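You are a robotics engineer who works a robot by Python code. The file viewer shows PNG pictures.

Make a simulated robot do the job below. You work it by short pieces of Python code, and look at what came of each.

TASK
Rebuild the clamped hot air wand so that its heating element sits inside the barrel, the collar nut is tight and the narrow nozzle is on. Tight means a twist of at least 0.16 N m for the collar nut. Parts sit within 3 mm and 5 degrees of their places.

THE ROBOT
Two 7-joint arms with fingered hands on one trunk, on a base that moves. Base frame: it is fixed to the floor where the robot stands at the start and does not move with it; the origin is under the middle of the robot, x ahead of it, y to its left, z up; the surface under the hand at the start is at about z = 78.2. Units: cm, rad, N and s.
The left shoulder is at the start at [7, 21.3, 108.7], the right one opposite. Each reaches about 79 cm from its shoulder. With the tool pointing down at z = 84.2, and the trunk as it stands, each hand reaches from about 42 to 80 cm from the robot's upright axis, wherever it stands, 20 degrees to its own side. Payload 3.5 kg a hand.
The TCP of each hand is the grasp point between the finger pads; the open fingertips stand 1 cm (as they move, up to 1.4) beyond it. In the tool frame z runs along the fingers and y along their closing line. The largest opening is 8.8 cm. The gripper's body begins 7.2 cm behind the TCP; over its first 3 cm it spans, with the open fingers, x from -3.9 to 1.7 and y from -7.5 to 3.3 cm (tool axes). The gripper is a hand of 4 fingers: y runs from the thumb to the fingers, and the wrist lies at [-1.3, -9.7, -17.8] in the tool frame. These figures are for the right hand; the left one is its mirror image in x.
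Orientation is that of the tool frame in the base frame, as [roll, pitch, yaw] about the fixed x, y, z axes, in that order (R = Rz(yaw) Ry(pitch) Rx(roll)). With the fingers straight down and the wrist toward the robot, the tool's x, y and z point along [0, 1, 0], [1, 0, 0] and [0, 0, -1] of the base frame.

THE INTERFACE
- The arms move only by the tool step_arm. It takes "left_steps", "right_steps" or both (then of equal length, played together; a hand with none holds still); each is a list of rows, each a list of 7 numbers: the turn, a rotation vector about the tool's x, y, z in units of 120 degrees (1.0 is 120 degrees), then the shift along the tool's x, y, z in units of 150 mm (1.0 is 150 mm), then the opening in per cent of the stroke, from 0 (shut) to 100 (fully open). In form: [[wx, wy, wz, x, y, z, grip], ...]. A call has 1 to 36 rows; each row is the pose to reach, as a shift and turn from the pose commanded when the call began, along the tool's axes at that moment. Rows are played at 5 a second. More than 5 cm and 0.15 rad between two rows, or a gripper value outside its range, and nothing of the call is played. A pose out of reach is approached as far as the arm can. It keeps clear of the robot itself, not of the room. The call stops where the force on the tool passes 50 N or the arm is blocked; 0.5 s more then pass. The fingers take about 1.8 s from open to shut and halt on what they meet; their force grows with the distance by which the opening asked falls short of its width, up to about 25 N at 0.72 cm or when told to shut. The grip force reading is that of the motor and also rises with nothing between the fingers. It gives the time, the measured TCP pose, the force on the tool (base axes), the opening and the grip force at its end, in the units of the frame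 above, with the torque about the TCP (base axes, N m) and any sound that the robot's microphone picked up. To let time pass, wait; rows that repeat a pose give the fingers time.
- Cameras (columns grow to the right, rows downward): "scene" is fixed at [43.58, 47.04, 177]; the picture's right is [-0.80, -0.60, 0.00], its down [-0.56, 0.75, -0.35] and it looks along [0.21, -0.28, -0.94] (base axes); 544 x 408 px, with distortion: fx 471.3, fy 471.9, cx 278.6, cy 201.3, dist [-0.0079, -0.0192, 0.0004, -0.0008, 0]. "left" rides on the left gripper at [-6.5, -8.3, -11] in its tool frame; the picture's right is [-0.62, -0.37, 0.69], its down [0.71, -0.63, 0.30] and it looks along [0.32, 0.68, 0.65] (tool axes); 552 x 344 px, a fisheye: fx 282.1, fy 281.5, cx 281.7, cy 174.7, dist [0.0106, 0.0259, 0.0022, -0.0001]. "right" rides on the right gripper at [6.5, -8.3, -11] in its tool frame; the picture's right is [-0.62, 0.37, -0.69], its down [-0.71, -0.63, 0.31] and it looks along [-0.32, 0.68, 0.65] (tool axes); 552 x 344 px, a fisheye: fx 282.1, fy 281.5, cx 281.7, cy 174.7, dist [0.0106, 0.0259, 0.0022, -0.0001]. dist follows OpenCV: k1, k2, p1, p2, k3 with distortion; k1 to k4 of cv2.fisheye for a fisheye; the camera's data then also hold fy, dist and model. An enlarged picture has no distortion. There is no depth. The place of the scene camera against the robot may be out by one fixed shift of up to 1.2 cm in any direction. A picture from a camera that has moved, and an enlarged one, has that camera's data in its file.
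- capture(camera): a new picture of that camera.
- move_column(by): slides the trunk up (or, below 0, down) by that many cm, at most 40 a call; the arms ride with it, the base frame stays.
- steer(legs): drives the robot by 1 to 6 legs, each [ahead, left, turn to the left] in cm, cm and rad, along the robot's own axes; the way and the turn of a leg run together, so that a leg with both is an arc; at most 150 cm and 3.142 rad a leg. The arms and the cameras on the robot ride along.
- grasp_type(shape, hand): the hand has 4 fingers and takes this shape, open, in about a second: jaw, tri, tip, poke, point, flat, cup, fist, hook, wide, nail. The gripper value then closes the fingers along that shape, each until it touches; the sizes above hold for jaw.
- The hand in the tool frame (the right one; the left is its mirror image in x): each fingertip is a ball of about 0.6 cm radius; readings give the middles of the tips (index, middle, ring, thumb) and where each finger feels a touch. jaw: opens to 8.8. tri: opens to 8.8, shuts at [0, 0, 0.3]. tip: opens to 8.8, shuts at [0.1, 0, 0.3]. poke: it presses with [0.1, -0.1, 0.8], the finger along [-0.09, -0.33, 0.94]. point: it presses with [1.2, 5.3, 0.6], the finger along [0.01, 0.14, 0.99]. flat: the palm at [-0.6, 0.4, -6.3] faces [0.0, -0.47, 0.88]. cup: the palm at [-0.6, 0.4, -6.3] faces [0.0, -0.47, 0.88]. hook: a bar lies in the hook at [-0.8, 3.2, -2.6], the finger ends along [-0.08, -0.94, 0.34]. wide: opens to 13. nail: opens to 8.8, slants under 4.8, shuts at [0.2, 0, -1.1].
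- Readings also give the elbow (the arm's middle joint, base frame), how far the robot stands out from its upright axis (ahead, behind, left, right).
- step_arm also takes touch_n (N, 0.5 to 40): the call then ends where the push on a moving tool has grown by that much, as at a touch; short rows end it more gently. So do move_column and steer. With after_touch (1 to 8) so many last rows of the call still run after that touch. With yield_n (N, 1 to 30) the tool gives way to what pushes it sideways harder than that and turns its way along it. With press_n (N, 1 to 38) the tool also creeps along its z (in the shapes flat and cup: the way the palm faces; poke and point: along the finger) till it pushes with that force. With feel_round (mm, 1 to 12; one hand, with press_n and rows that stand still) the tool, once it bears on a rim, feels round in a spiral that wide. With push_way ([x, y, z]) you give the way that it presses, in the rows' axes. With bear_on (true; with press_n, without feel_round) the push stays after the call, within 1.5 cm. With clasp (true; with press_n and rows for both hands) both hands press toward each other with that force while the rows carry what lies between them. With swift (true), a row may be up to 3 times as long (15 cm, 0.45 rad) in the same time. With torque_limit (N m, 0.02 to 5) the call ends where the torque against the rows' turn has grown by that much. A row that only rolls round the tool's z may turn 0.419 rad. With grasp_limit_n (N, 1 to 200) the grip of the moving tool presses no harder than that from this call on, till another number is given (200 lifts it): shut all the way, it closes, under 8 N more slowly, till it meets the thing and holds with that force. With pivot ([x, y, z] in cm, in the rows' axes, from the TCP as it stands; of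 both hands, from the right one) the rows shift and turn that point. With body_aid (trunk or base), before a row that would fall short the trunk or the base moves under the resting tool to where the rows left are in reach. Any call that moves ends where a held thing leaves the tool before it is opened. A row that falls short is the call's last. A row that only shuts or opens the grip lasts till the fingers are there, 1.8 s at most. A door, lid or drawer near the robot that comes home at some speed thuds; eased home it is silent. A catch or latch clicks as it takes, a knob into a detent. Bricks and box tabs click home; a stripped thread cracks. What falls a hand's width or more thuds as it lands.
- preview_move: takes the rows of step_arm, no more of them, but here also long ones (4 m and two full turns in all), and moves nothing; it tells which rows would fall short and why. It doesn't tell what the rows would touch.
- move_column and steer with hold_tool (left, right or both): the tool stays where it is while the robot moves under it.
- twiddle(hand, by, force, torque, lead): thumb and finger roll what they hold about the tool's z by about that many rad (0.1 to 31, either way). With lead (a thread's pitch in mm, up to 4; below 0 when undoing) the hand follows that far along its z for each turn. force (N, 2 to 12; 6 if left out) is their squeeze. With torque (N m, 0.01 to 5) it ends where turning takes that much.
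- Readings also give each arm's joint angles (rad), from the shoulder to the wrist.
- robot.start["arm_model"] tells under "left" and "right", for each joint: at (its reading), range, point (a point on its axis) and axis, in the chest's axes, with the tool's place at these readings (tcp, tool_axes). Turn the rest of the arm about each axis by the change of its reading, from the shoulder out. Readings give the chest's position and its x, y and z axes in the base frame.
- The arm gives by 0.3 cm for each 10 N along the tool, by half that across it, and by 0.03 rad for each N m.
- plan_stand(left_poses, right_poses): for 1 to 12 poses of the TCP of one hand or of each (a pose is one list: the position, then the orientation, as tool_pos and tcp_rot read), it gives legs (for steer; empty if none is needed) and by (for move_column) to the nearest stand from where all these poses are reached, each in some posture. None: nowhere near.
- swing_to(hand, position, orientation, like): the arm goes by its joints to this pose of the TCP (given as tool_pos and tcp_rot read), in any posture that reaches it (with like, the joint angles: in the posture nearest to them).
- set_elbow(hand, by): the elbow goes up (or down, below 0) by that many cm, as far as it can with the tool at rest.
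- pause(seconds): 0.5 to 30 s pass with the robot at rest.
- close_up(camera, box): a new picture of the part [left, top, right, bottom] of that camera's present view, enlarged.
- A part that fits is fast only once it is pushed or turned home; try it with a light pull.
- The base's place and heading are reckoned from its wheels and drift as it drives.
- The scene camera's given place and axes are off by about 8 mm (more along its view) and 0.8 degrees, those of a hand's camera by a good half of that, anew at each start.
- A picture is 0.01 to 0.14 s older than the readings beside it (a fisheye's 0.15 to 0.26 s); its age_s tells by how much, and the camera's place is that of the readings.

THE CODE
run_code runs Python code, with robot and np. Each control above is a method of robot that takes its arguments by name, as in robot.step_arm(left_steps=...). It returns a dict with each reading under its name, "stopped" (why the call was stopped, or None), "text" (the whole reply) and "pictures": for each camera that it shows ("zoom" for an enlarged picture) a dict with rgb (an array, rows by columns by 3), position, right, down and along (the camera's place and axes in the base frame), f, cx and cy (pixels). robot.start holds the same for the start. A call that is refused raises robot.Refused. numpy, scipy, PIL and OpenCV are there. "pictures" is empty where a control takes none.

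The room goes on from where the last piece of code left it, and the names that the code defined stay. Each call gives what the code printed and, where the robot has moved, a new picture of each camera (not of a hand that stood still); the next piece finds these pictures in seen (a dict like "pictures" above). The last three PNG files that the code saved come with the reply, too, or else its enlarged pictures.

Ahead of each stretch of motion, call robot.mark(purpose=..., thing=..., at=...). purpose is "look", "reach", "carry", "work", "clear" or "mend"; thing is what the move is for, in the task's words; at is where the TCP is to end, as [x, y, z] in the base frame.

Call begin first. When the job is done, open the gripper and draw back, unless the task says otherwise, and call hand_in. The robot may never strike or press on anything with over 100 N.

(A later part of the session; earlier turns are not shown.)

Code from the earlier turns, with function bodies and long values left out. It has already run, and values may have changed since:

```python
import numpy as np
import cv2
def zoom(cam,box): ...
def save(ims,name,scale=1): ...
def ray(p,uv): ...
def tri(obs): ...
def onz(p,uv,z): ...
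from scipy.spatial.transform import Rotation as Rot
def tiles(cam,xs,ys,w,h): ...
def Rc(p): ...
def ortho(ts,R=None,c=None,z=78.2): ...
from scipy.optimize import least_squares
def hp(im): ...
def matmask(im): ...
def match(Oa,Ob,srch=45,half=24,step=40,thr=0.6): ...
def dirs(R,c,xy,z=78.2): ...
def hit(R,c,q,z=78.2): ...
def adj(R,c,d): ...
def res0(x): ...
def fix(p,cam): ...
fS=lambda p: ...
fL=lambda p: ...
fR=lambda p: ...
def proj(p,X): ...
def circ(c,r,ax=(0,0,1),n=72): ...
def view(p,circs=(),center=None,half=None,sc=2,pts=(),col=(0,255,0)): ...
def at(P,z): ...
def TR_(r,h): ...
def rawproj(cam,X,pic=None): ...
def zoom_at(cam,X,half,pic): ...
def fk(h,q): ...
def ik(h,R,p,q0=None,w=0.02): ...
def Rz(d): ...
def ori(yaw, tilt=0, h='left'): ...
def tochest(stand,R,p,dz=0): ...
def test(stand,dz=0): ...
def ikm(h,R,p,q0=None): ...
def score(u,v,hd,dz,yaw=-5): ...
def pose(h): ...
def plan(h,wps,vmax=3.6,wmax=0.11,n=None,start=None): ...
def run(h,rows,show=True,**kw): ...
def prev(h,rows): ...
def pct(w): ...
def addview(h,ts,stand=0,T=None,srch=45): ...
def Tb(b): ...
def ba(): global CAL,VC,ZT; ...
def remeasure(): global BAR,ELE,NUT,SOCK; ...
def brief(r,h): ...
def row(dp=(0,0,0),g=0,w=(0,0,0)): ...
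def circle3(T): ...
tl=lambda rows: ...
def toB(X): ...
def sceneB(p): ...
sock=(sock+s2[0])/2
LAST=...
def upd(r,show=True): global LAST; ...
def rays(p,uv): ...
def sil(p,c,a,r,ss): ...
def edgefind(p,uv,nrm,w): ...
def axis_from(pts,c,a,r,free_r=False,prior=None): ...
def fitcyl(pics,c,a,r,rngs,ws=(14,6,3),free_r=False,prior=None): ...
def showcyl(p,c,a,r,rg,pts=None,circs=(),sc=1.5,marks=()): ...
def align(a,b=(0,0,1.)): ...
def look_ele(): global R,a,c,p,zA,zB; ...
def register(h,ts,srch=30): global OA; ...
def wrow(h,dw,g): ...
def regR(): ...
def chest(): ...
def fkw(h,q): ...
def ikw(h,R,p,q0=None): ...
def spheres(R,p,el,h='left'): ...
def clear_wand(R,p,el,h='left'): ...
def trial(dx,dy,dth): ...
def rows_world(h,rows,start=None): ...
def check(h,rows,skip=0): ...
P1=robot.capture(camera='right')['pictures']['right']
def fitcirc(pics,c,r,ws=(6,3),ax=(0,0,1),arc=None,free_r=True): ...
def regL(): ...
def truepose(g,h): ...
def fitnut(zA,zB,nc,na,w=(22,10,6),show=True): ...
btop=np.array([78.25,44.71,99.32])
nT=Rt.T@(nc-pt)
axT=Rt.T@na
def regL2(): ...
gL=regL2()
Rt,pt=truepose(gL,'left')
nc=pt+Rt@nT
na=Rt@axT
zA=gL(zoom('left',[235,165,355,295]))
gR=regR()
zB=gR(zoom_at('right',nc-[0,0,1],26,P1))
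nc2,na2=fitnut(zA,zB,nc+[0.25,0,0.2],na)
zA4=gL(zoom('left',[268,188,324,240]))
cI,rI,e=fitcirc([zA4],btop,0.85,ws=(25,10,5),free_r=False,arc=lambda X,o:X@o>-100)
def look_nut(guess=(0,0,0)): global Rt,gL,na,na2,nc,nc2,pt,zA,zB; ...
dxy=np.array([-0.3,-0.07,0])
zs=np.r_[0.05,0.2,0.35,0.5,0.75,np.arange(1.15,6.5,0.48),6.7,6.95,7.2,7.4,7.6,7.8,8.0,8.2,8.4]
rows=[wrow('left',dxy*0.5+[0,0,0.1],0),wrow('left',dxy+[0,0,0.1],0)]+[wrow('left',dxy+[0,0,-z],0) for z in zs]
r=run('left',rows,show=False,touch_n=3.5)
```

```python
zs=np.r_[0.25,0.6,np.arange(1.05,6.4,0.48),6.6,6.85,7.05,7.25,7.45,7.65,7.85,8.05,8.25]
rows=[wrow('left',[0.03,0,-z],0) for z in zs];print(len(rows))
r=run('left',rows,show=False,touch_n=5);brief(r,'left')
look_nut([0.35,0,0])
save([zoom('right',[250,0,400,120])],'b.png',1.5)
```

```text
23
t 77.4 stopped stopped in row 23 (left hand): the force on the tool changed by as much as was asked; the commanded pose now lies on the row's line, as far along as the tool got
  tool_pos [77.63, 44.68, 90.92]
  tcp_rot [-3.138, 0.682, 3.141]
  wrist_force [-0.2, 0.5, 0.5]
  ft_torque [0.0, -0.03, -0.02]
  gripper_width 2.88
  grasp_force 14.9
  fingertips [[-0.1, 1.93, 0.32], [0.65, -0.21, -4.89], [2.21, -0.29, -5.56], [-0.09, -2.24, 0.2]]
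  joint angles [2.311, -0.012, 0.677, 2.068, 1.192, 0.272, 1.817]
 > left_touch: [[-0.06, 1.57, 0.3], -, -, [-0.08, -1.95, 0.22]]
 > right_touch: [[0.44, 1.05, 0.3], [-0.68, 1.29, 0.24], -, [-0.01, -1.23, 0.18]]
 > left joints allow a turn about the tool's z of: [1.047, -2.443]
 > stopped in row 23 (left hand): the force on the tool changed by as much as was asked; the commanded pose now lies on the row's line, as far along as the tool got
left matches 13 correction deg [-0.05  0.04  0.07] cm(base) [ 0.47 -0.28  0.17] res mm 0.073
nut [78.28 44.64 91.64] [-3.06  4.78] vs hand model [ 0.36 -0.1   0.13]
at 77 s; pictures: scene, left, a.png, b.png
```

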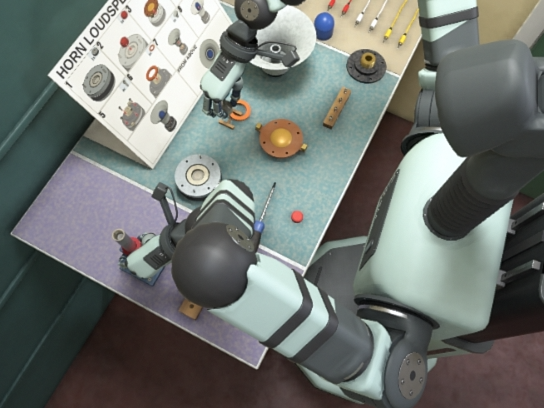

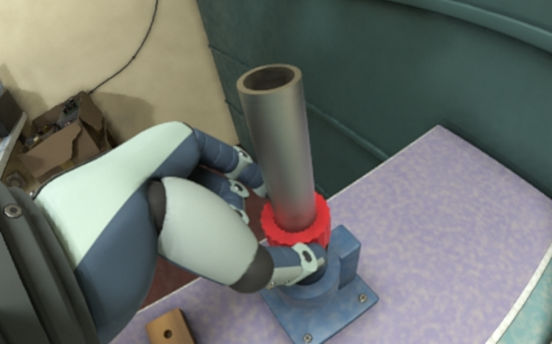

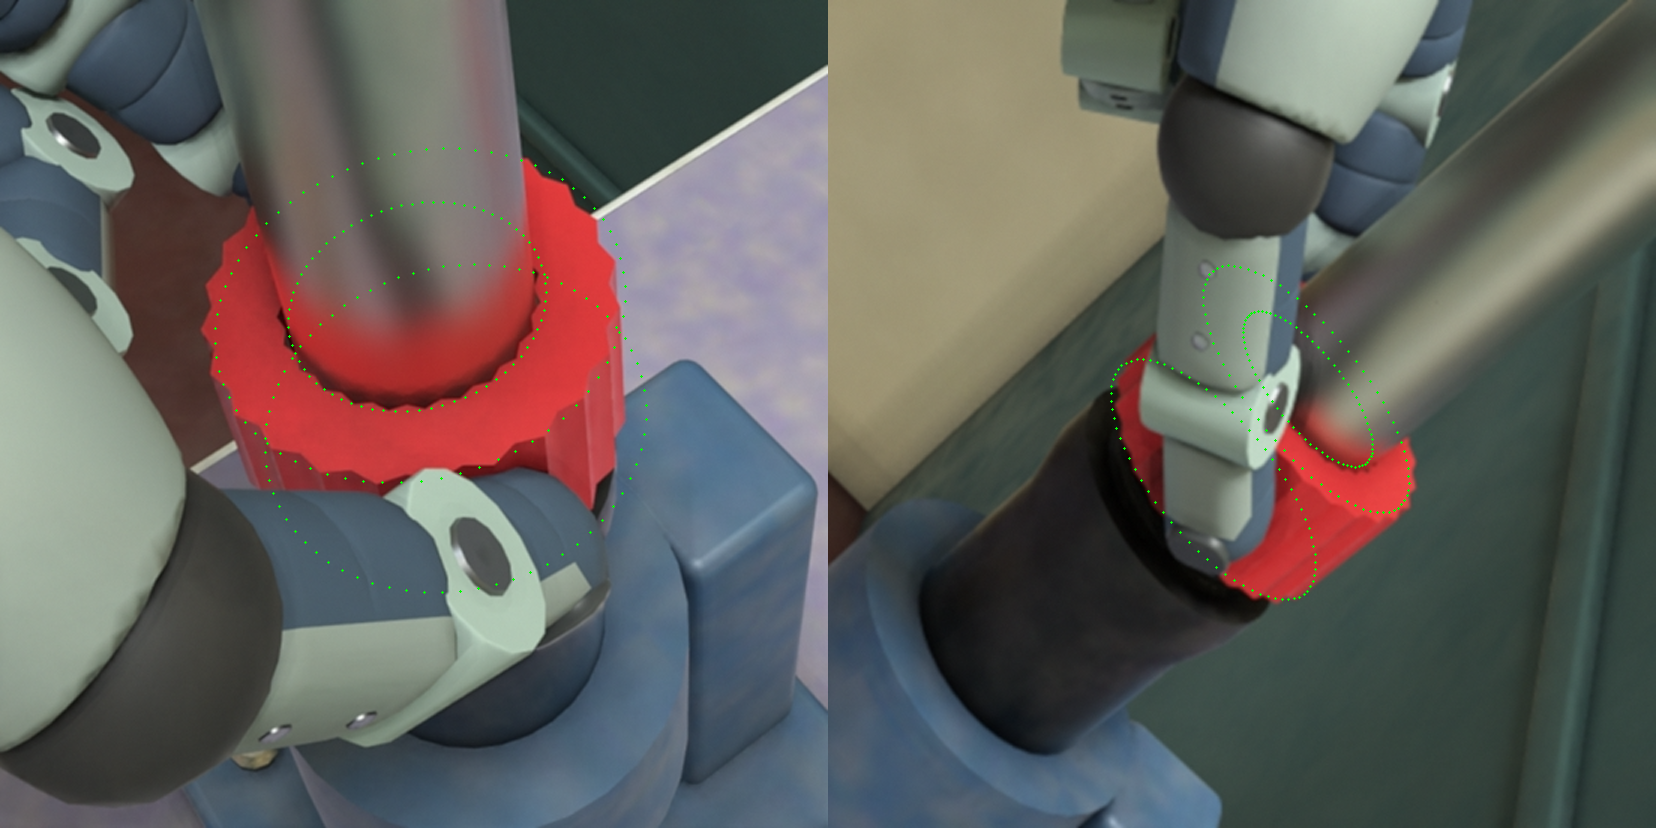

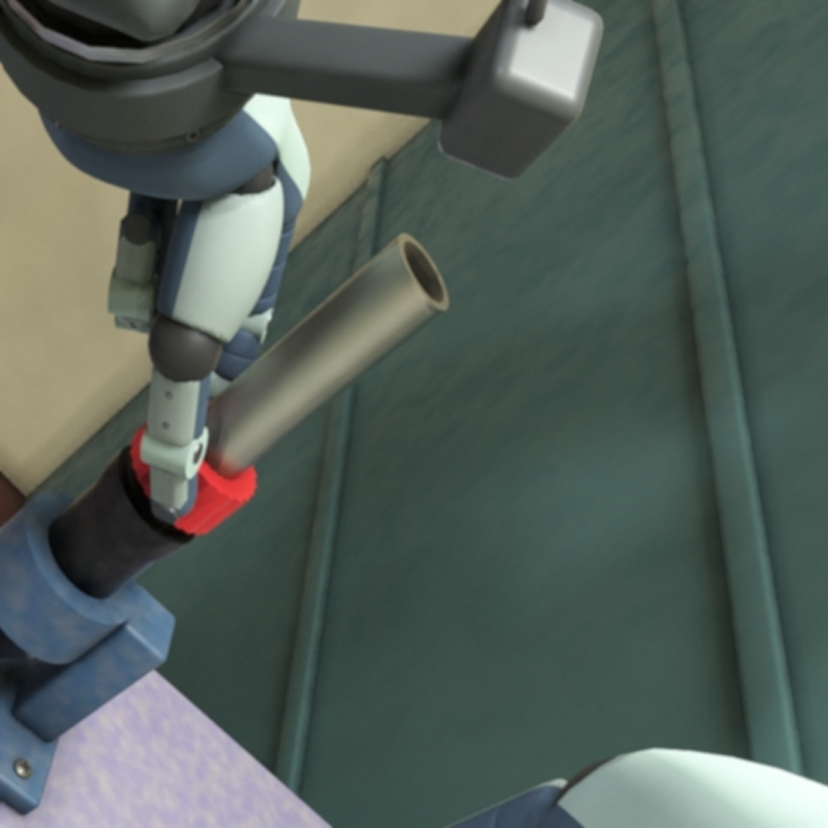

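```python
PV=np.array([-0.09,-0.12,0.27])
def turn_rows(ang,g,wmax=0.14,dz=0.0,ease=True,pv=None,n=None):
    """turn about the upright through the pinch point; ang in rad, + is anticlockwise from above"""
    R,p=pose('left');up=R.T@np.array([0,0,1.]);pv=PV if pv is None else pv
    if n is None: n=int(np.ceil(abs(ang)/wmax))+(1 if ease else 0)
    st=np.ones(n)
    if ease and n>3: st[0]=0.5;st[-1]=0.5
    k=np.cumsum(st)/st.sum();out=[]
    for s in k:
        w=up*ang*s;out.append(row(pv-Rot.from_rotvec(w).apply(pv)+up*dz*s,g,w))
    return out
for yaw in (-90,-75,-60,-45,100,110):
    q,m=ikw('left',ori(yaw,39),at(sock,90.8));print(yaw,round(m,2),q)
rows=turn_rows(np.radians(-165),0);print(len(rows));pv=prev('left',rows);check('left',rows)
```

```text
-90 -2.28 [ 1.58  0.05  0.56  0.2  -0.   -2.09 -1.46]
-75 -0.6 [ 1.58  0.13  0.69  0.24 -0.   -1.98 -1.26]
-60 0.28 [ 1.76  0.36  0.73  0.73 -0.   -1.59 -1.09]
-45 0.54 [ 1.85  0.5   0.57  0.99 -0.48 -1.27 -0.58]
100 0.24 [ 2.31 -0.16  0.62  1.93  1.17  0.06  1.93]
110 0.15 [ 2.28 -0.25  0.6   1.81  1.21 -0.12  2.  ]
22
left hand would fall short: row 20, 21, 22 (row 20: the arm would meet the robot's body; short by 0.0 cm and 0.07 rad; no clear posture reaches the last pose from here; it does with the base 10.0 cm ahead and 0.0 to the left; it does with the tool turned by [0.367, -0.279, -0.227] rad about the base axes; with body_aid the robot looks for a place from which the rows are in reach)
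left fingertips at the last pose, as now bent (base frame): [[78.4, 42.7, 90.6], [81.6, 45.8, 94.2], [83.1, 46.3, 93.8], [77.4, 46.7, 90.7]]
[(2.7, 0.38), (2.6, 0.37), (2.6, 0.34), (2.6, 0.33), (2.5, 0.34), (2.5, 0.37), (2.5, 0.41), (2.4, 0.46), (2.4, 0.53), (2.3, 0.62), (2.3, 0.7), (2.2, 0.67), (2.2, 0.62), (2.1, 0.57), (2.1, 0.51), (2.1, 0.48), (2.0, 0.5), (2.0, 0.4), (2.0, 0.39), (2.0, 0.2), (2.0, -0.1), (2.0, -0.52)]
at 77 s; pictures: scene
```

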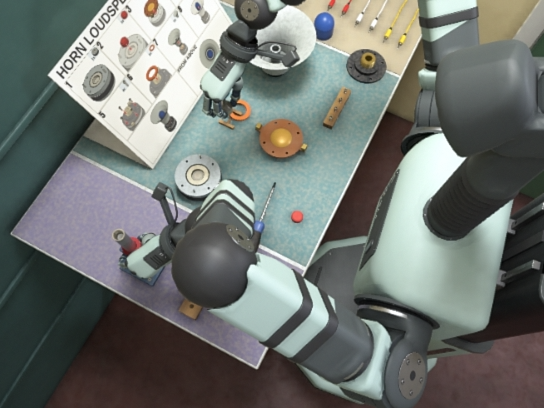

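```python
def down_way():
    R,_=pose('left');return [float(x) for x in R.T@np.array([0,0,-1.])]
def nutshot(name='a.png'):
    zB=gR(zoom_at('right',at(sock,90.6),24,P1));zA=fL(zoom('left',[235,165,355,295]))
    save([view(zA,[],sc=1.3),view(zB,[(at(sock,89.28),1.7),(at(sock,91.6),1.78),(at(sock,89.9),1.78)],sc=1.5)],name);return zB
r=run('left',turn_rows(np.radians(-50),0,wmax=0.11),show=False,press_n=3,push_way=down_way(),torque_limit=0.15);brief(r,'left')
zB=nutshot()
```

```text
t 80.0 stopped None
  tool_pos [77.83, 44.97, 90.81]
  tcp_rot [3.135, 0.683, 2.263]
  wrist_force [1.5, -0.5, 3.2]
  ft_torque [0.02, -0.03, 0.03]
  gripper_width 2.88
  grasp_force 14.5
  fingertips [[-0.1, 1.93, 0.32], [0.65, -0.21, -4.89], [2.21, -0.29, -5.56], [-0.2, -2.22, 0.19]]
  joint angles [2.393, 0.672, 0.412, 2.159, 0.209, 0.48, 0.188]
 > left_touch: [[-0.07, 1.62, 0.34], -, -, [-0.18, -1.92, 0.2]]
 > right_touch: [[0.49, 1.04, 0.31], [-0.7, 1.33, 0.4], -, [-0.05, -1.25, 0.23]]
 > left joints allow a turn about the tool's z of: [4.189, -3.84]
at 80 s; pictures: scene, left, a.png
```

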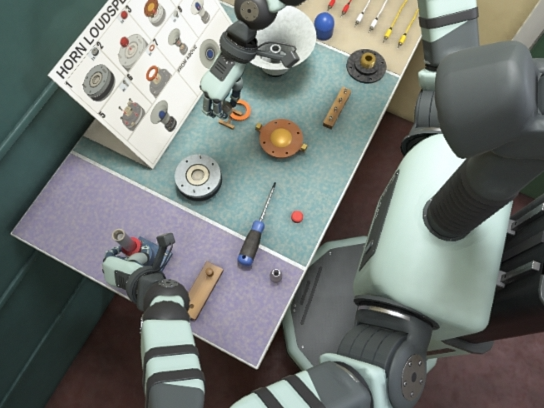

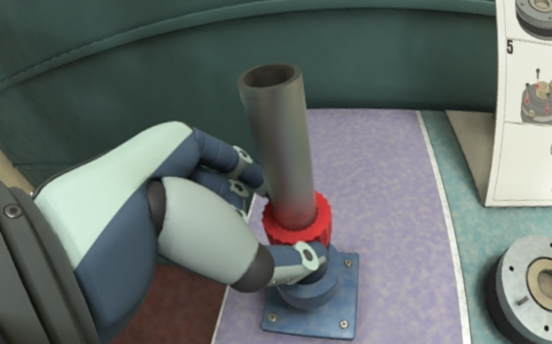

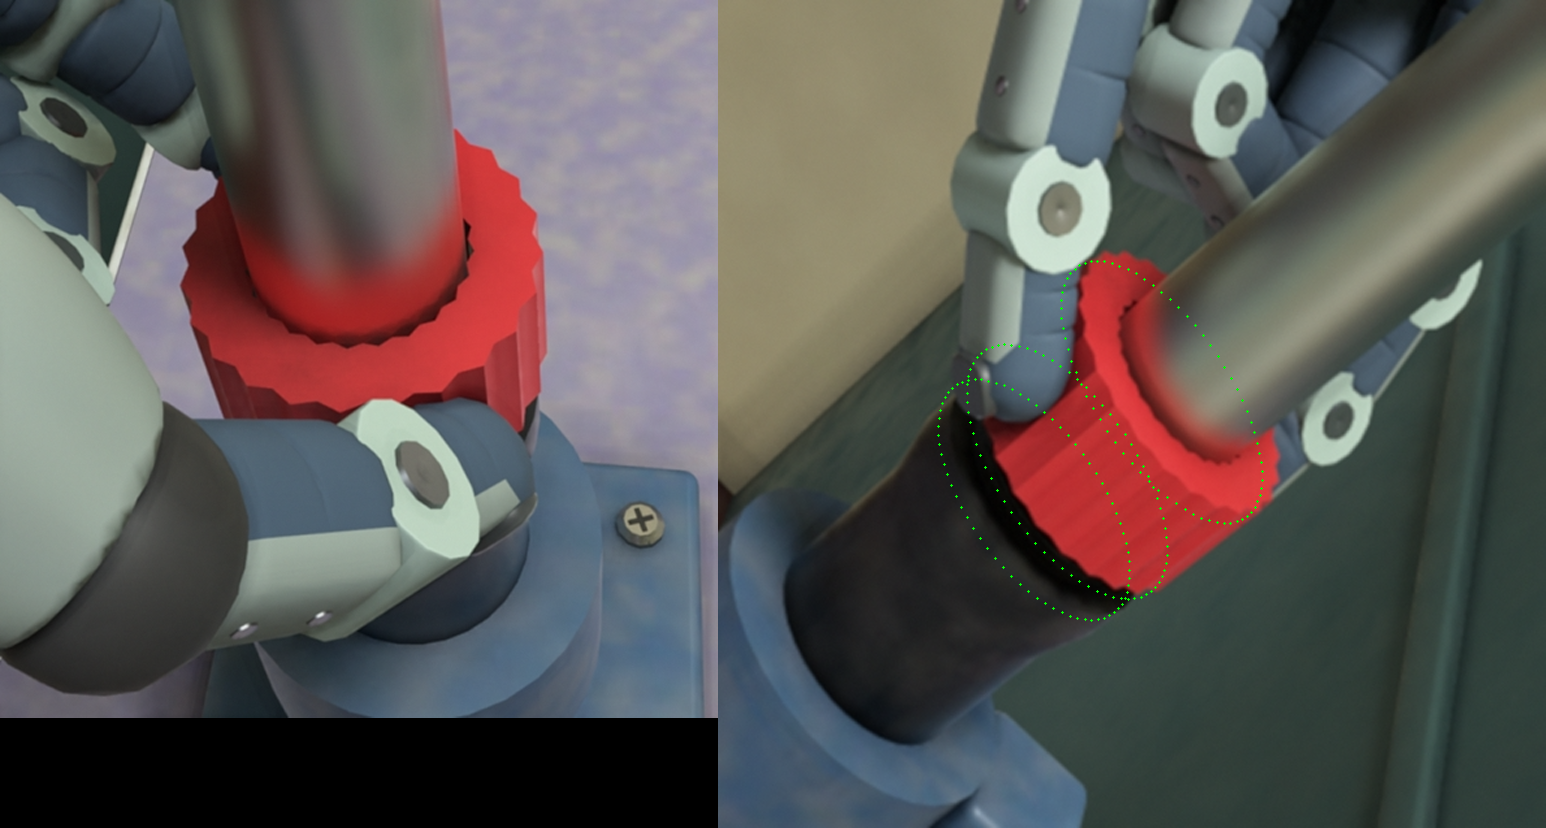

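```python
def nutfitR(zB,z0=91.6):
    """nut's top centre and tilt from its red outline in the right camera (x, z and tilt about y; y fixed)"""
    im=cv2.GaussianBlur(zB['rgb'],(0,0),0.8).astype(float);m=(im[...,0]>1.7*im[...,1]+20)&(im[...,0]>1.6*im[...,2]+20)
    cs,_=cv2.findContours(m.astype(np.uint8),cv2.RETR_EXTERNAL,cv2.CHAIN_APPROX_NONE);q=np.concatenate([k[:,0] for k in cs if len(k)>60]).astype(float)
    an=np.linspace(0,2*np.pi,360,endpoint=False);N=np.c_[np.cos(an),np.sin(an)];QN=q@N.T
    def un(x): a=np.array([x[2],0,1.]);return np.array([x[0],sock[1],x[1]]),a/np.linalg.norm(a)
    def f(x):
        c,a=un(x);H=proj(zB,np.r_[circ(c,1.76,a,120),circ(c-1.7*a,1.76,a,120)]);return (QN-(H@N.T).max(0)).max(1)*((c-zB['position'])@zB['along'])/zB['f']
    x=np.array([sock[0],z0,0.])
    for fs in (0.08,0.03): x=least_squares(f,x,loss='arctan',f_scale=fs).x
    return un(x)
def nutlook(z0=91.5):
    global gR
    gR=regR();zB=gR(zoom_at('right',at(sock,90.6),24,P1));zA=fL(zoom('left',[235,165,355,295]))
    c,a=nutfitR(zB,z0);print('nut top',c,'tilt',round(np.degrees(a[0]),1))
    save([view(zA,[],sc=1.3),view(zB,[(at(sock,89.28),1.7),(c,1.78,a),(c-1.7*a,1.78,a)],sc=1.5)],'a.png');return c
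print(nutfitR(zB))
r=run('left',turn_rows(np.radians(-85),0,wmax=0.13),show=False,press_n=3,push_way=down_way(),torque_limit=0.15);brief(r,'left')
c=nutlook()
```

```text
(array([78.25, 44.67, 91.76]), array([0., 0., 1.]))
t 83.1 stopped None
  tool_pos [78.25, 44.83, 90.83]
  tcp_rot [3.133, 0.687, 0.78]
  wrist_force [3.4, -0.7, 2.0]
  ft_torque [-0.01, -0.01, 0.03]
  gripper_width 2.95
  grasp_force 15.2
  fingertips [[-0.12, 2.01, 0.3], [0.65, -0.21, -4.89], [2.21, -0.29, -5.56], [-0.1, -2.05, 0.19]]
  joint angles [1.874, 0.517, 0.583, 1.038, -0.419, -1.26, -0.634]
 > left_touch: [[-0.17, 1.77, 0.42], -, -, [-0.05, -1.75, 0.2]]
 > right_touch: [[0.53, 1.03, 0.33], [-0.63, 1.19, 0.31], -, [-0.05, -1.21, 0.21]]
 > left joints allow a turn about the tool's z of: [0.175, -2.793]
right matches 206 correction deg [-0.06  0.01 -0.1 ] cm(base) [ 0.17  0.06 -0.01] res mm 0.04
nut top [78.2  44.67 91.59] tilt -0.4
at 83 s; pictures: scene, left, a.png
```

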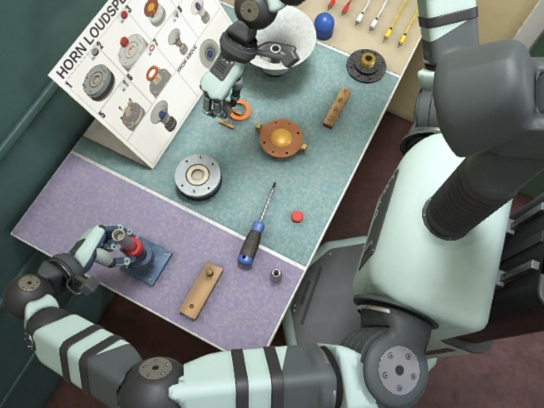

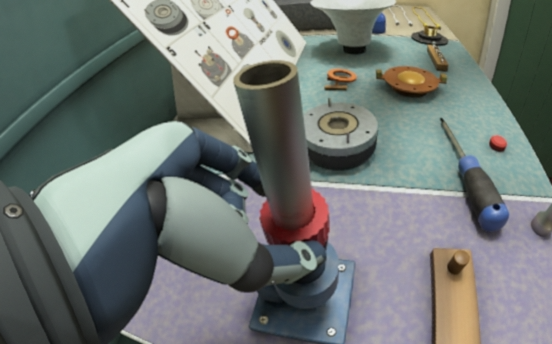

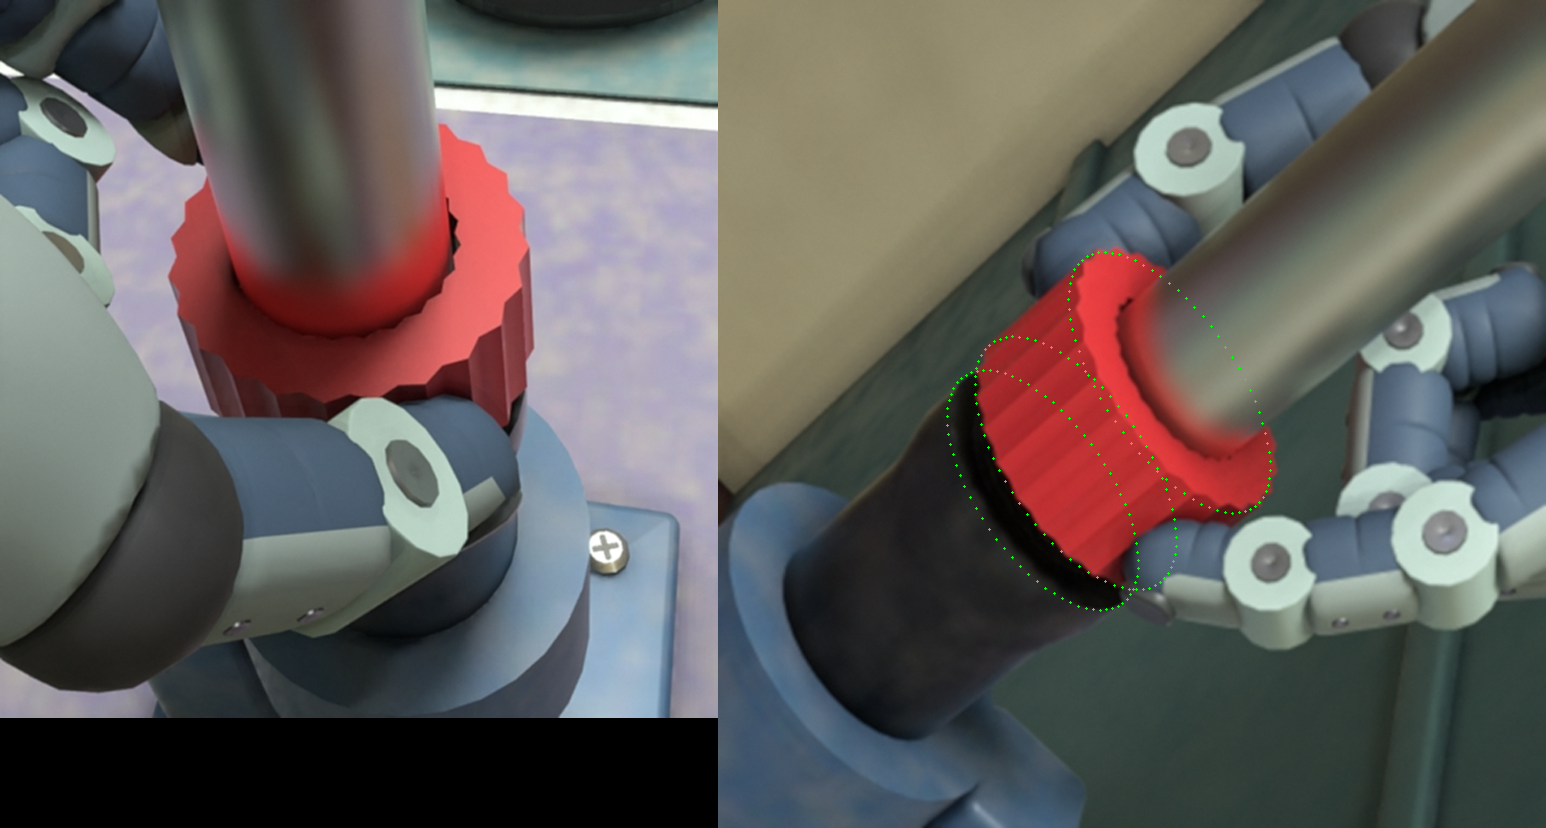

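```python
def regrip(deg=135,dz=0.15,shift=(0,0,0),force=18):
    R,p=pose('left');g=pct(5.3)
    rows=turn_rows(np.radians(deg),g,wmax=0.146,dz=dz);sh=R.T@np.array(shift,float)/15
    for i,x in enumerate(rows): x[3:6]=list(np.array(x[3:6])+sh*(i+1)/len(rows))
    rows[-1][6]=pct(4.6)
    rows=[row(g=g)]+rows+[rows[-1][:6]+[0]]
    r=run('left',rows,show=False,grasp_limit_n=force);return r
def short(r):
    print('t',r['time_s'],r['stopped'],'pos',r['left_tool_pos'],'yaw',round(np.degrees(r['left_tcp_rot'][2])-90,1),'F',r['left_wrist_force'],'T',r['left_ft_torque'],'w',r['left_gripper_width'],r['left_grasp_force'],r.get('left_touch'),[l for l in r['text'].split('\n') if 'heard' in l])
r=regrip(135,dz=0.2);short(r)
zA=fL(zoom('left',[235,165,355,295]));save([zA,gR(zoom_at('right',at(sock,90.6),24,P1))],'b.png',1.3)
```

```text
t 90.0 None pos [77.47, 44.77, 90.95] yaw 89.9 F [-0.7, -0.2, 0.0] T [-0.02, -0.01, 0.01] w 3.14 16.8 [[-0.12, 1.54, 0.22], None, None, [-0.01, -1.82, 0.3]] []
at 90 s; pictures: scene, left, b.png
```

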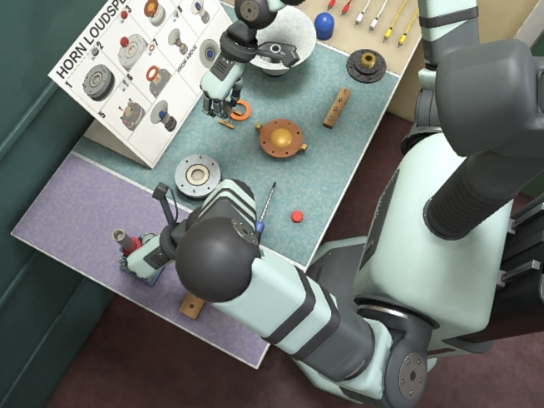

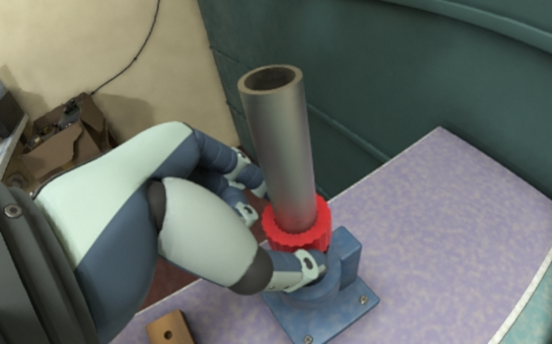

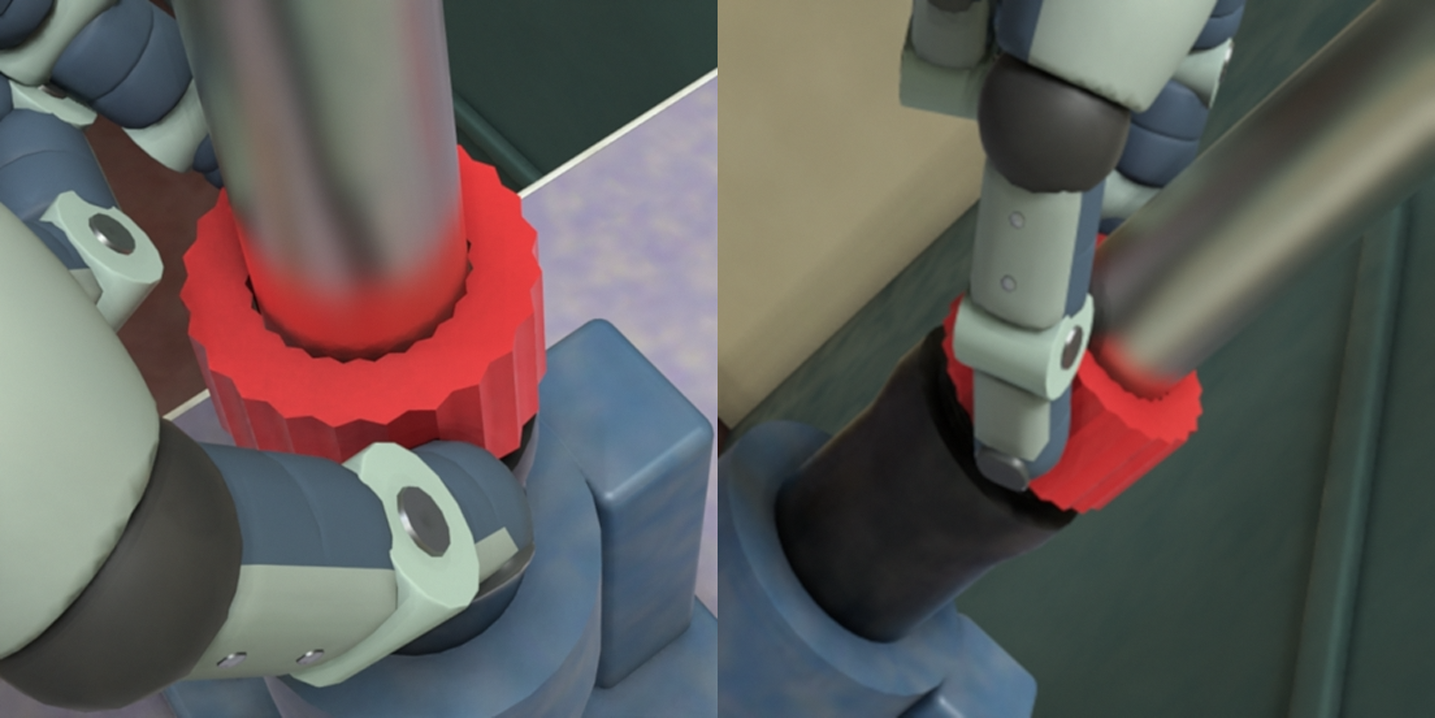

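```python
def stroke(deg=135,tq=0.15,wmax=0.135,press=2.5):
    return run('left',turn_rows(np.radians(-deg),0,wmax=wmax),show=False,press_n=press,push_way=down_way(),torque_limit=tq)
r=stroke();short(r);c=nutlook()
```

```text
t 94.3 None pos [78.31, 44.93, 90.65] yaw -45.3 F [5.9, 2.9, 1.6] T [0.01, 0.0, 0.08] w 2.84 18.1 [[-0.39, 1.71, 0.41], None, None, [-0.19, -1.81, 0.35]] []
right matches 207 correction deg [-0.    0.12 -0.04] cm(base) [0.08 0.06 0.05] res mm 0.043
nut top [78.19 44.67 91.52] tilt -0.1
at 94 s; pictures: scene, left, a.png
```

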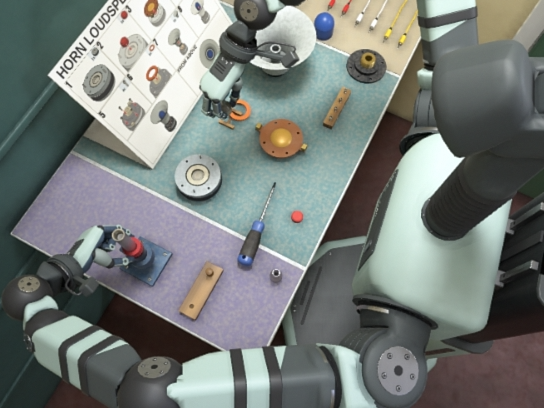

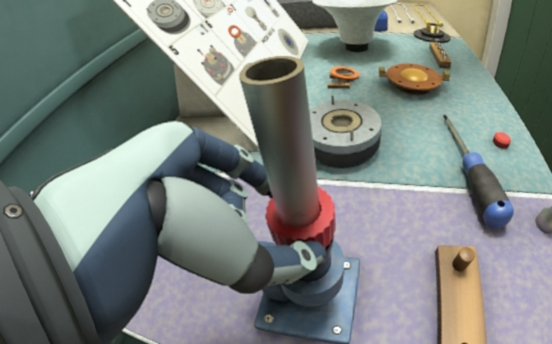

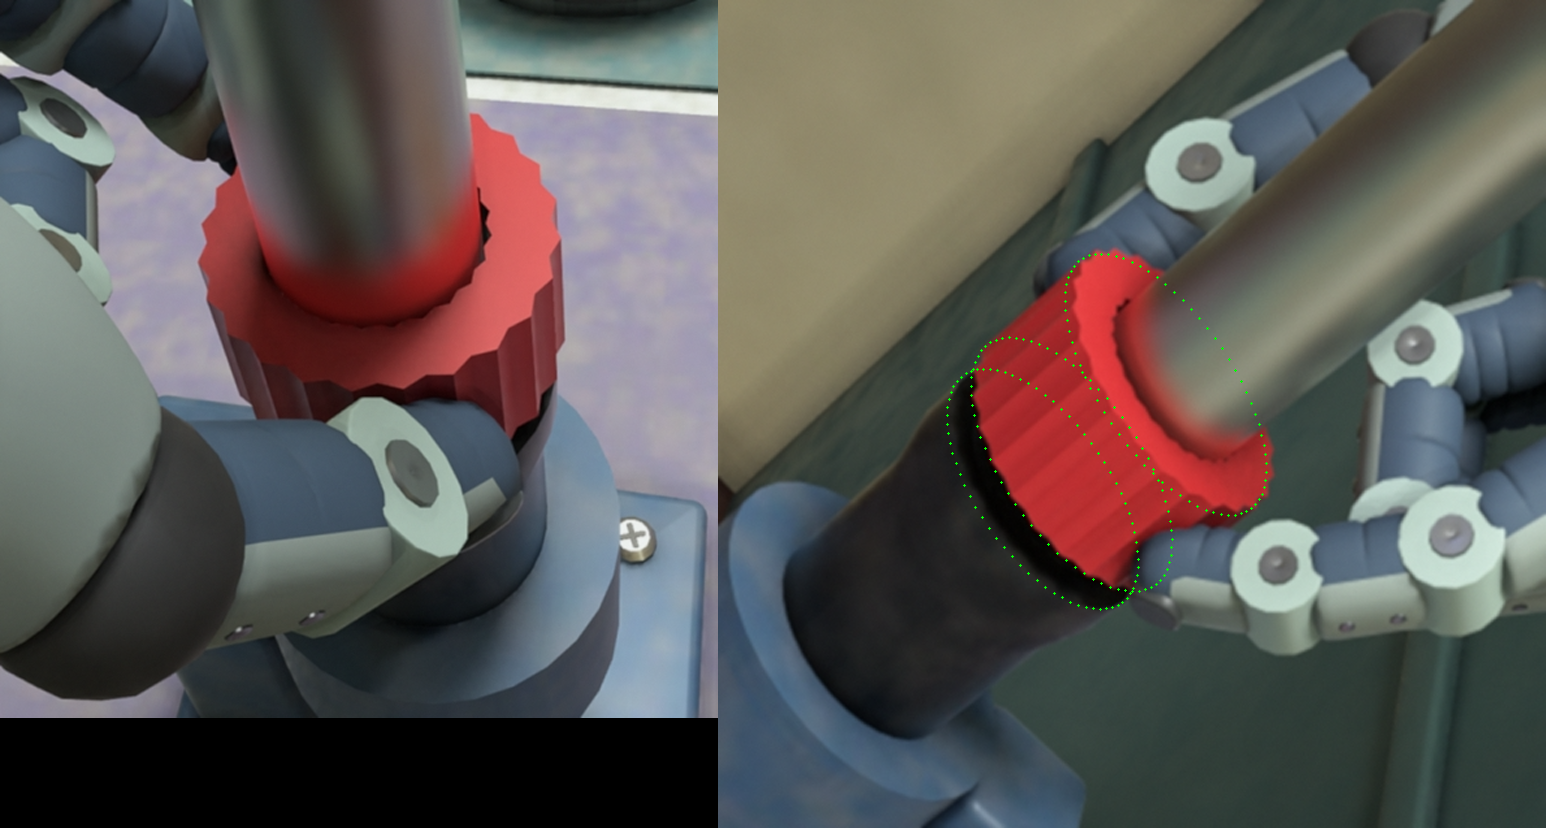

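```python
def stroke(deg=135,tq=0.14,wmax=0.135):
    return run('left',turn_rows(np.radians(-deg),0,wmax=wmax,dz=-0.07*deg/135),show=False,torque_limit=tq)
r=regrip(135,dz=0.3,shift=(0.2,0,0));short(r)
zs_=zoom('left',[235,165,355,295])
r=stroke();short(r);c=nutlook()
save([zs_],'b.png',1.3)
```

```text
t 102.2 None pos [77.69, 44.75, 90.7] yaw 89.6 F [-1.8, -0.1, 0.0] T [-0.13, 0.06, 0.05] w 2.8 17.7 [[-0.3, 1.53, 0.36], None, None, [0.0, -1.81, 0.18]] []
t 106.5 None pos [78.43, 44.8, 90.66] yaw -45.5 F [0.5, -1.1, 0.2] T [-0.01, -0.05, 0.03] w 2.77 18.1 [[-0.54, 1.54, 0.45], None, None, [-0.51, -1.87, 0.33]] []
right matches 205 correction deg [-0.01  0.11 -0.04] cm(base) [0.1  0.1  0.04] res mm 0.039
nut top [78.2  44.67 91.47] tilt -0.1
at 106 s; pictures: scene, a.png, b.png
```

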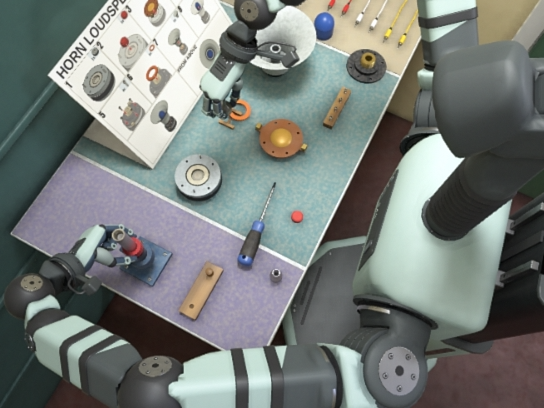

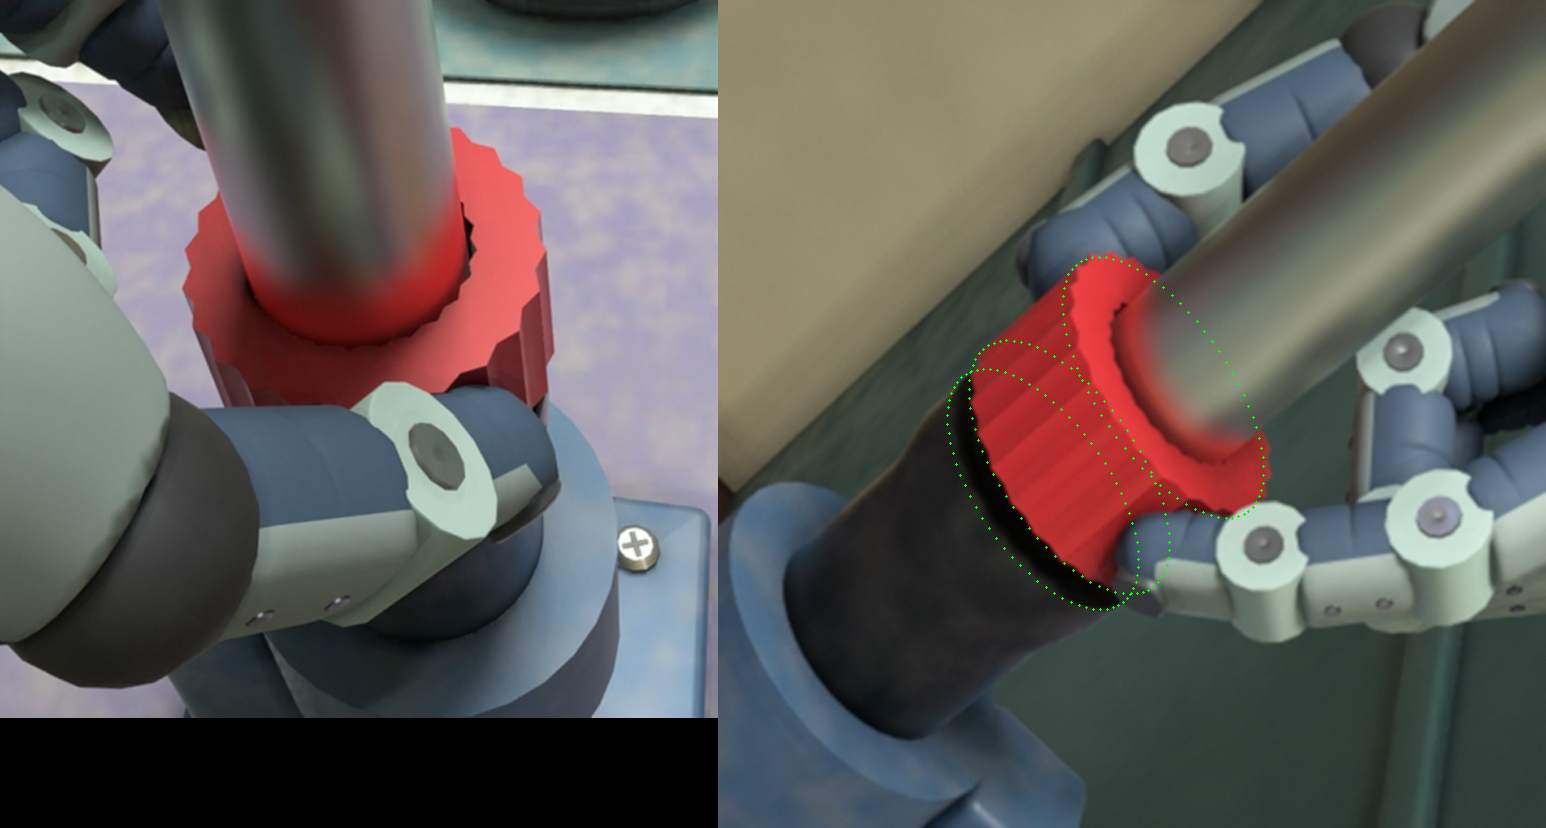

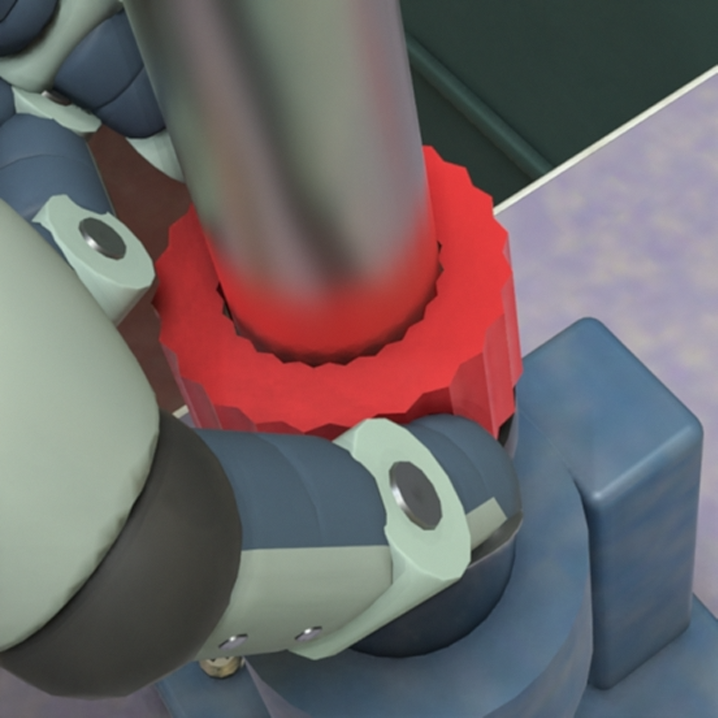

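```python
NZ=c[2]
def cycle(shift=(0,0,0)):
    global NZ
    yaw=np.degrees(LAST['left_tcp_rot'][2])-90
    dz=float(np.clip((NZ-0.68-LAST['left_tool_pos'][2])*0.6,-0.15,0.2))
    r=regrip(90-yaw,dz=dz,shift=shift);short(r)
    t=r.get('left_touch')
    if r['stopped'] or t is None or t[0] is None or t[3] is None or t[1] is not None or not 2.5<r['left_gripper_width']<3.5: return 'grip'
    r=stroke();short(r);NZ=nutlook(NZ-0.05)[2]
    if r['stopped'] or np.linalg.norm(r['left_wrist_force'])>9: return 'stop'
for i in range(3):
    o=cycle((-0.08,0,0) if i==0 else (0,0,0))
    if o: print(o);break
```

```text
t 113.2 None pos [77.8, 44.87, 90.87] yaw 89.6 F [0.2, -0.7, -0.3] T [-0.03, 0.02, 0.0] w 2.94 18.1 [[-0.01, 1.55, 0.3], None, None, [-0.11, -2.09, 0.29]] []
t 117.9 None pos [78.22, 44.71, 90.89] yaw -45.8 F [1.9, -3.2, -0.3] T [0.0, -0.01, 0.04] w 2.81 18.0 [[-0.09, 1.62, 0.27], None, None, [-0.25, -1.91, 0.37]] []
right matches 207 correction deg [-0.01  0.06 -0.05] cm(base) [ 0.12 -0.01  0.08] res mm 0.044
nut top [78.19 44.67 91.42] tilt -1.0
t 124.6 None pos [77.74, 44.79, 90.72] yaw -269.7 F [0.5, -0.8, 0.1] T [0.02, 0.03, 0.03] w 2.79 18.1 [[-0.08, 1.67, 0.37], None, None, [-0.04, -1.9, 0.15]] []
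t 128.8 None pos [78.19, 44.93, 90.59] yaw -44.8 F [-4.3, -4.2, 1.7] T [-0.02, 0.06, 0.01] w 2.68 18.2 [[0.06, 1.76, 0.22], None, None, [0.04, -1.75, 0.24]] []
right matches 207 correction deg [-0.02  0.09 -0.08] cm(base) [ 0.04 -0.    0.11] res mm 0.046
nut top [78.2  44.67 91.36] tilt 0.3
t 135.9 None pos [77.74, 44.8, 90.78] yaw 90.0 F [1.8, 0.0, -0.8] T [0.03, 0.02, -0.05] w 2.8 17.7 [[0.04, 1.61, 0.31], None, None, [0.11, -1.83, 0.27]] []
t 140.9 None pos [78.2, 44.83, 90.5] yaw -45.5 F [-1.7, -3.0, 2.8] T [-0.02, 0.04, 0.01] w 2.69 18.1 [[0.0, 1.58, 0.26], None, None, [0.02, -1.88, 0.28]] []
right matches 208 correction deg [-0.02  0.05 -0.06] cm(base) [0.11 0.02 0.09] res mm 0.041
nut top [78.2  44.67 91.3 ] tilt -0.2
at 141 s; pictures: scene, a.png
```

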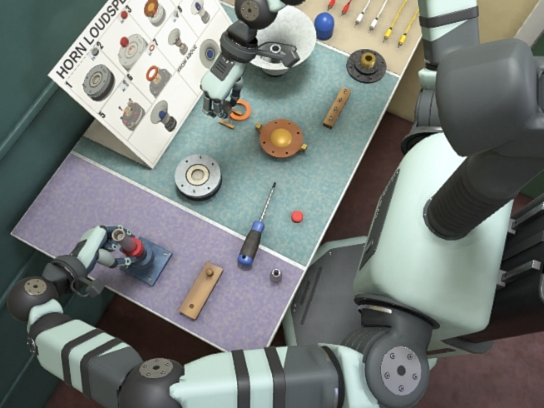

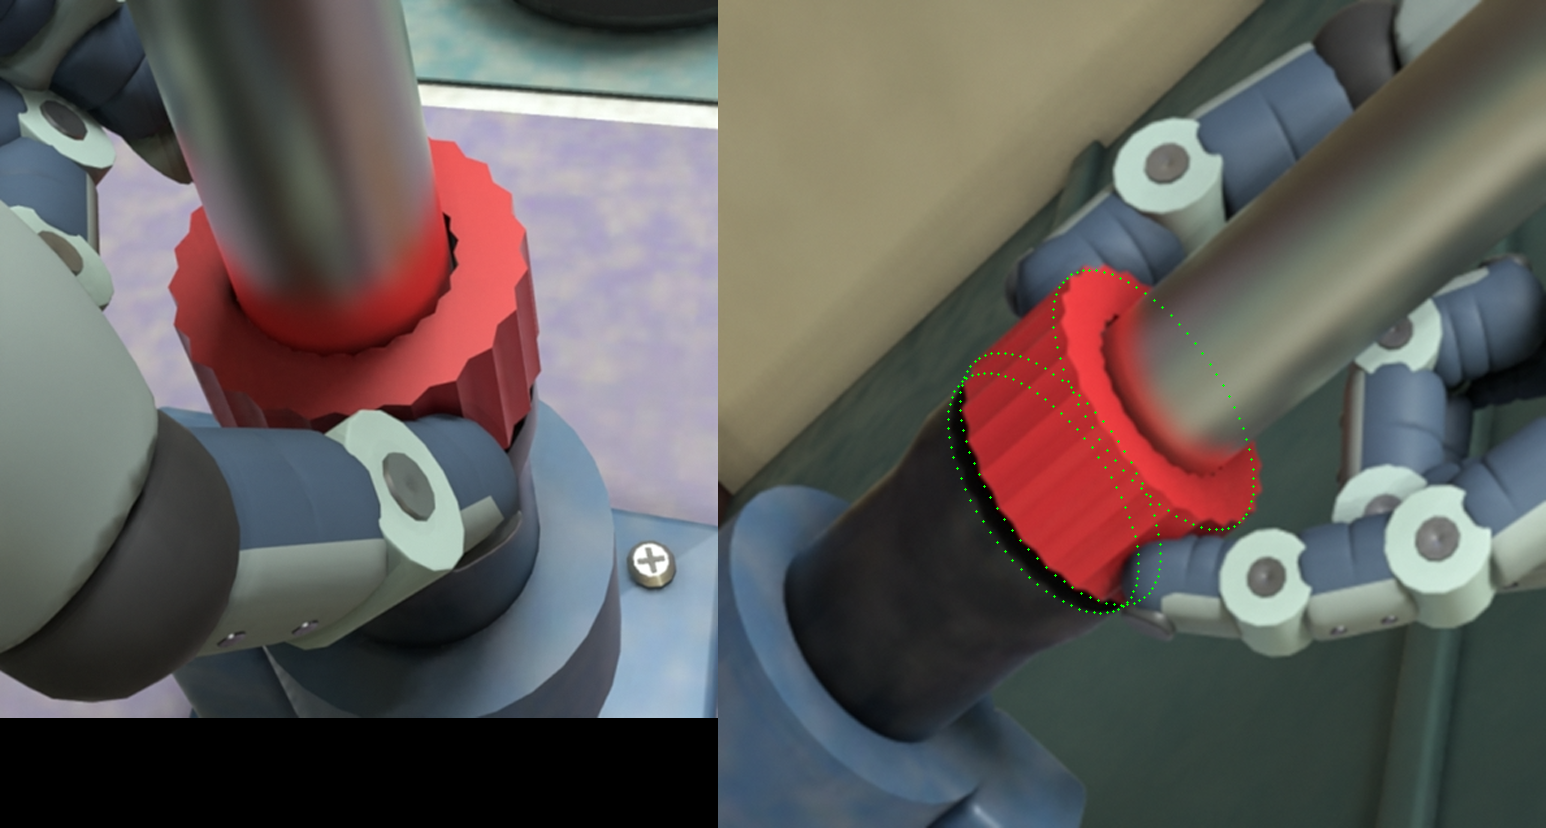

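```python
for i in range(4):
    o=cycle()
    if o: print(o);break
```

```text
t 148.3 None pos [77.85, 44.76, 90.65] yaw -270.0 F [0.2, 0.5, 0.1] T [-0.08, 0.0, -0.01] w 2.78 18.0 [[-0.2, 1.7, 0.42], None, None, [0.01, -1.81, 0.25]] []
t 152.9 None pos [78.27, 44.78, 90.52] yaw -44.5 F [0.4, -1.7, -0.2] T [0.02, 0.0, 0.0] w 2.74 18.0 [[-0.27, 1.72, 0.42], None, None, [-0.12, -1.82, 0.25]] []
right matches 210 correction deg [-0.03  0.05 -0.06] cm(base) [0.12 0.02 0.08] res mm 0.04
nut top [78.19 44.67 91.25] tilt -1.0
t 160.0 None pos [77.51, 44.75, 90.52] yaw -270.0 F [-2.9, -0.1, 0.0] T [-0.41, 0.14, 0.06] w 3.39 17.9 [[-1.49, 1.32, 0.33], None, None, [0.12, -1.93, 0.32]] []
t 164.2 None pos [78.11, 44.6, 90.6] yaw -45.0 F [-3.7, -3.4, 1.4] T [-0.1, -0.03, 0.04] w 2.45 17.6 [[-0.03, 1.51, 0.26], None, None, [-0.12, -1.89, 0.29]] []
right matches 209 correction deg [-0.02  0.08 -0.07] cm(base) [0.08 0.01 0.1 ] res mm 0.04
nut top [78.19 44.67 91.2 ] tilt -0.5
t 171.9 None pos [77.69, 44.82, 90.49] yaw -270.0 F [-0.8, 0.4, 0.3] T [0.01, -0.02, -0.01] w 2.87 8.3 [[-0.03, 1.66, 0.31], None, None, [-0.06, -1.89, 0.35]] []
t 176.9 None pos [78.24, 44.65, 90.43] yaw -45.0 F [-0.1, -1.7, 1.2] T [-0.02, 0.0, 0.01] w 2.7 18.0 [[0.14, 1.73, 0.23], None, None, [0.02, -1.79, 0.22]] []
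right matches 209 correction deg [-0.02  0.08 -0.07] cm(base) [0.08 0.01 0.1 ] res mm 0.04
nut top [78.19 44.67 91.14] tilt -0.2
t 183.8 None pos [77.85, 44.81, 90.43] yaw -269.9 F [-1.1, -1.2, -0.3] T [-0.13, 0.05, -0.04] w 2.88 18.1 [[-0.28, 1.65, 0.41], None, None, [0.12, -1.8, 0.2]] []
t 188.5 None pos [78.26, 44.8, 90.32] yaw -44.6 F [0.5, -1.2, 0.9] T [-0.02, -0.05, 0.06] w 2.78 18.1 [[-0.29, 1.59, 0.33], None, None, [-0.3, -1.92, 0.23]] []
right matches 211 correction deg [-0.01  0.08 -0.05] cm(base) [ 0.11 -0.03  0.07] res mm 0.042
nut top [78.18 44.67 91.09] tilt -1.0
at 188 s; pictures: scene, a.png
```

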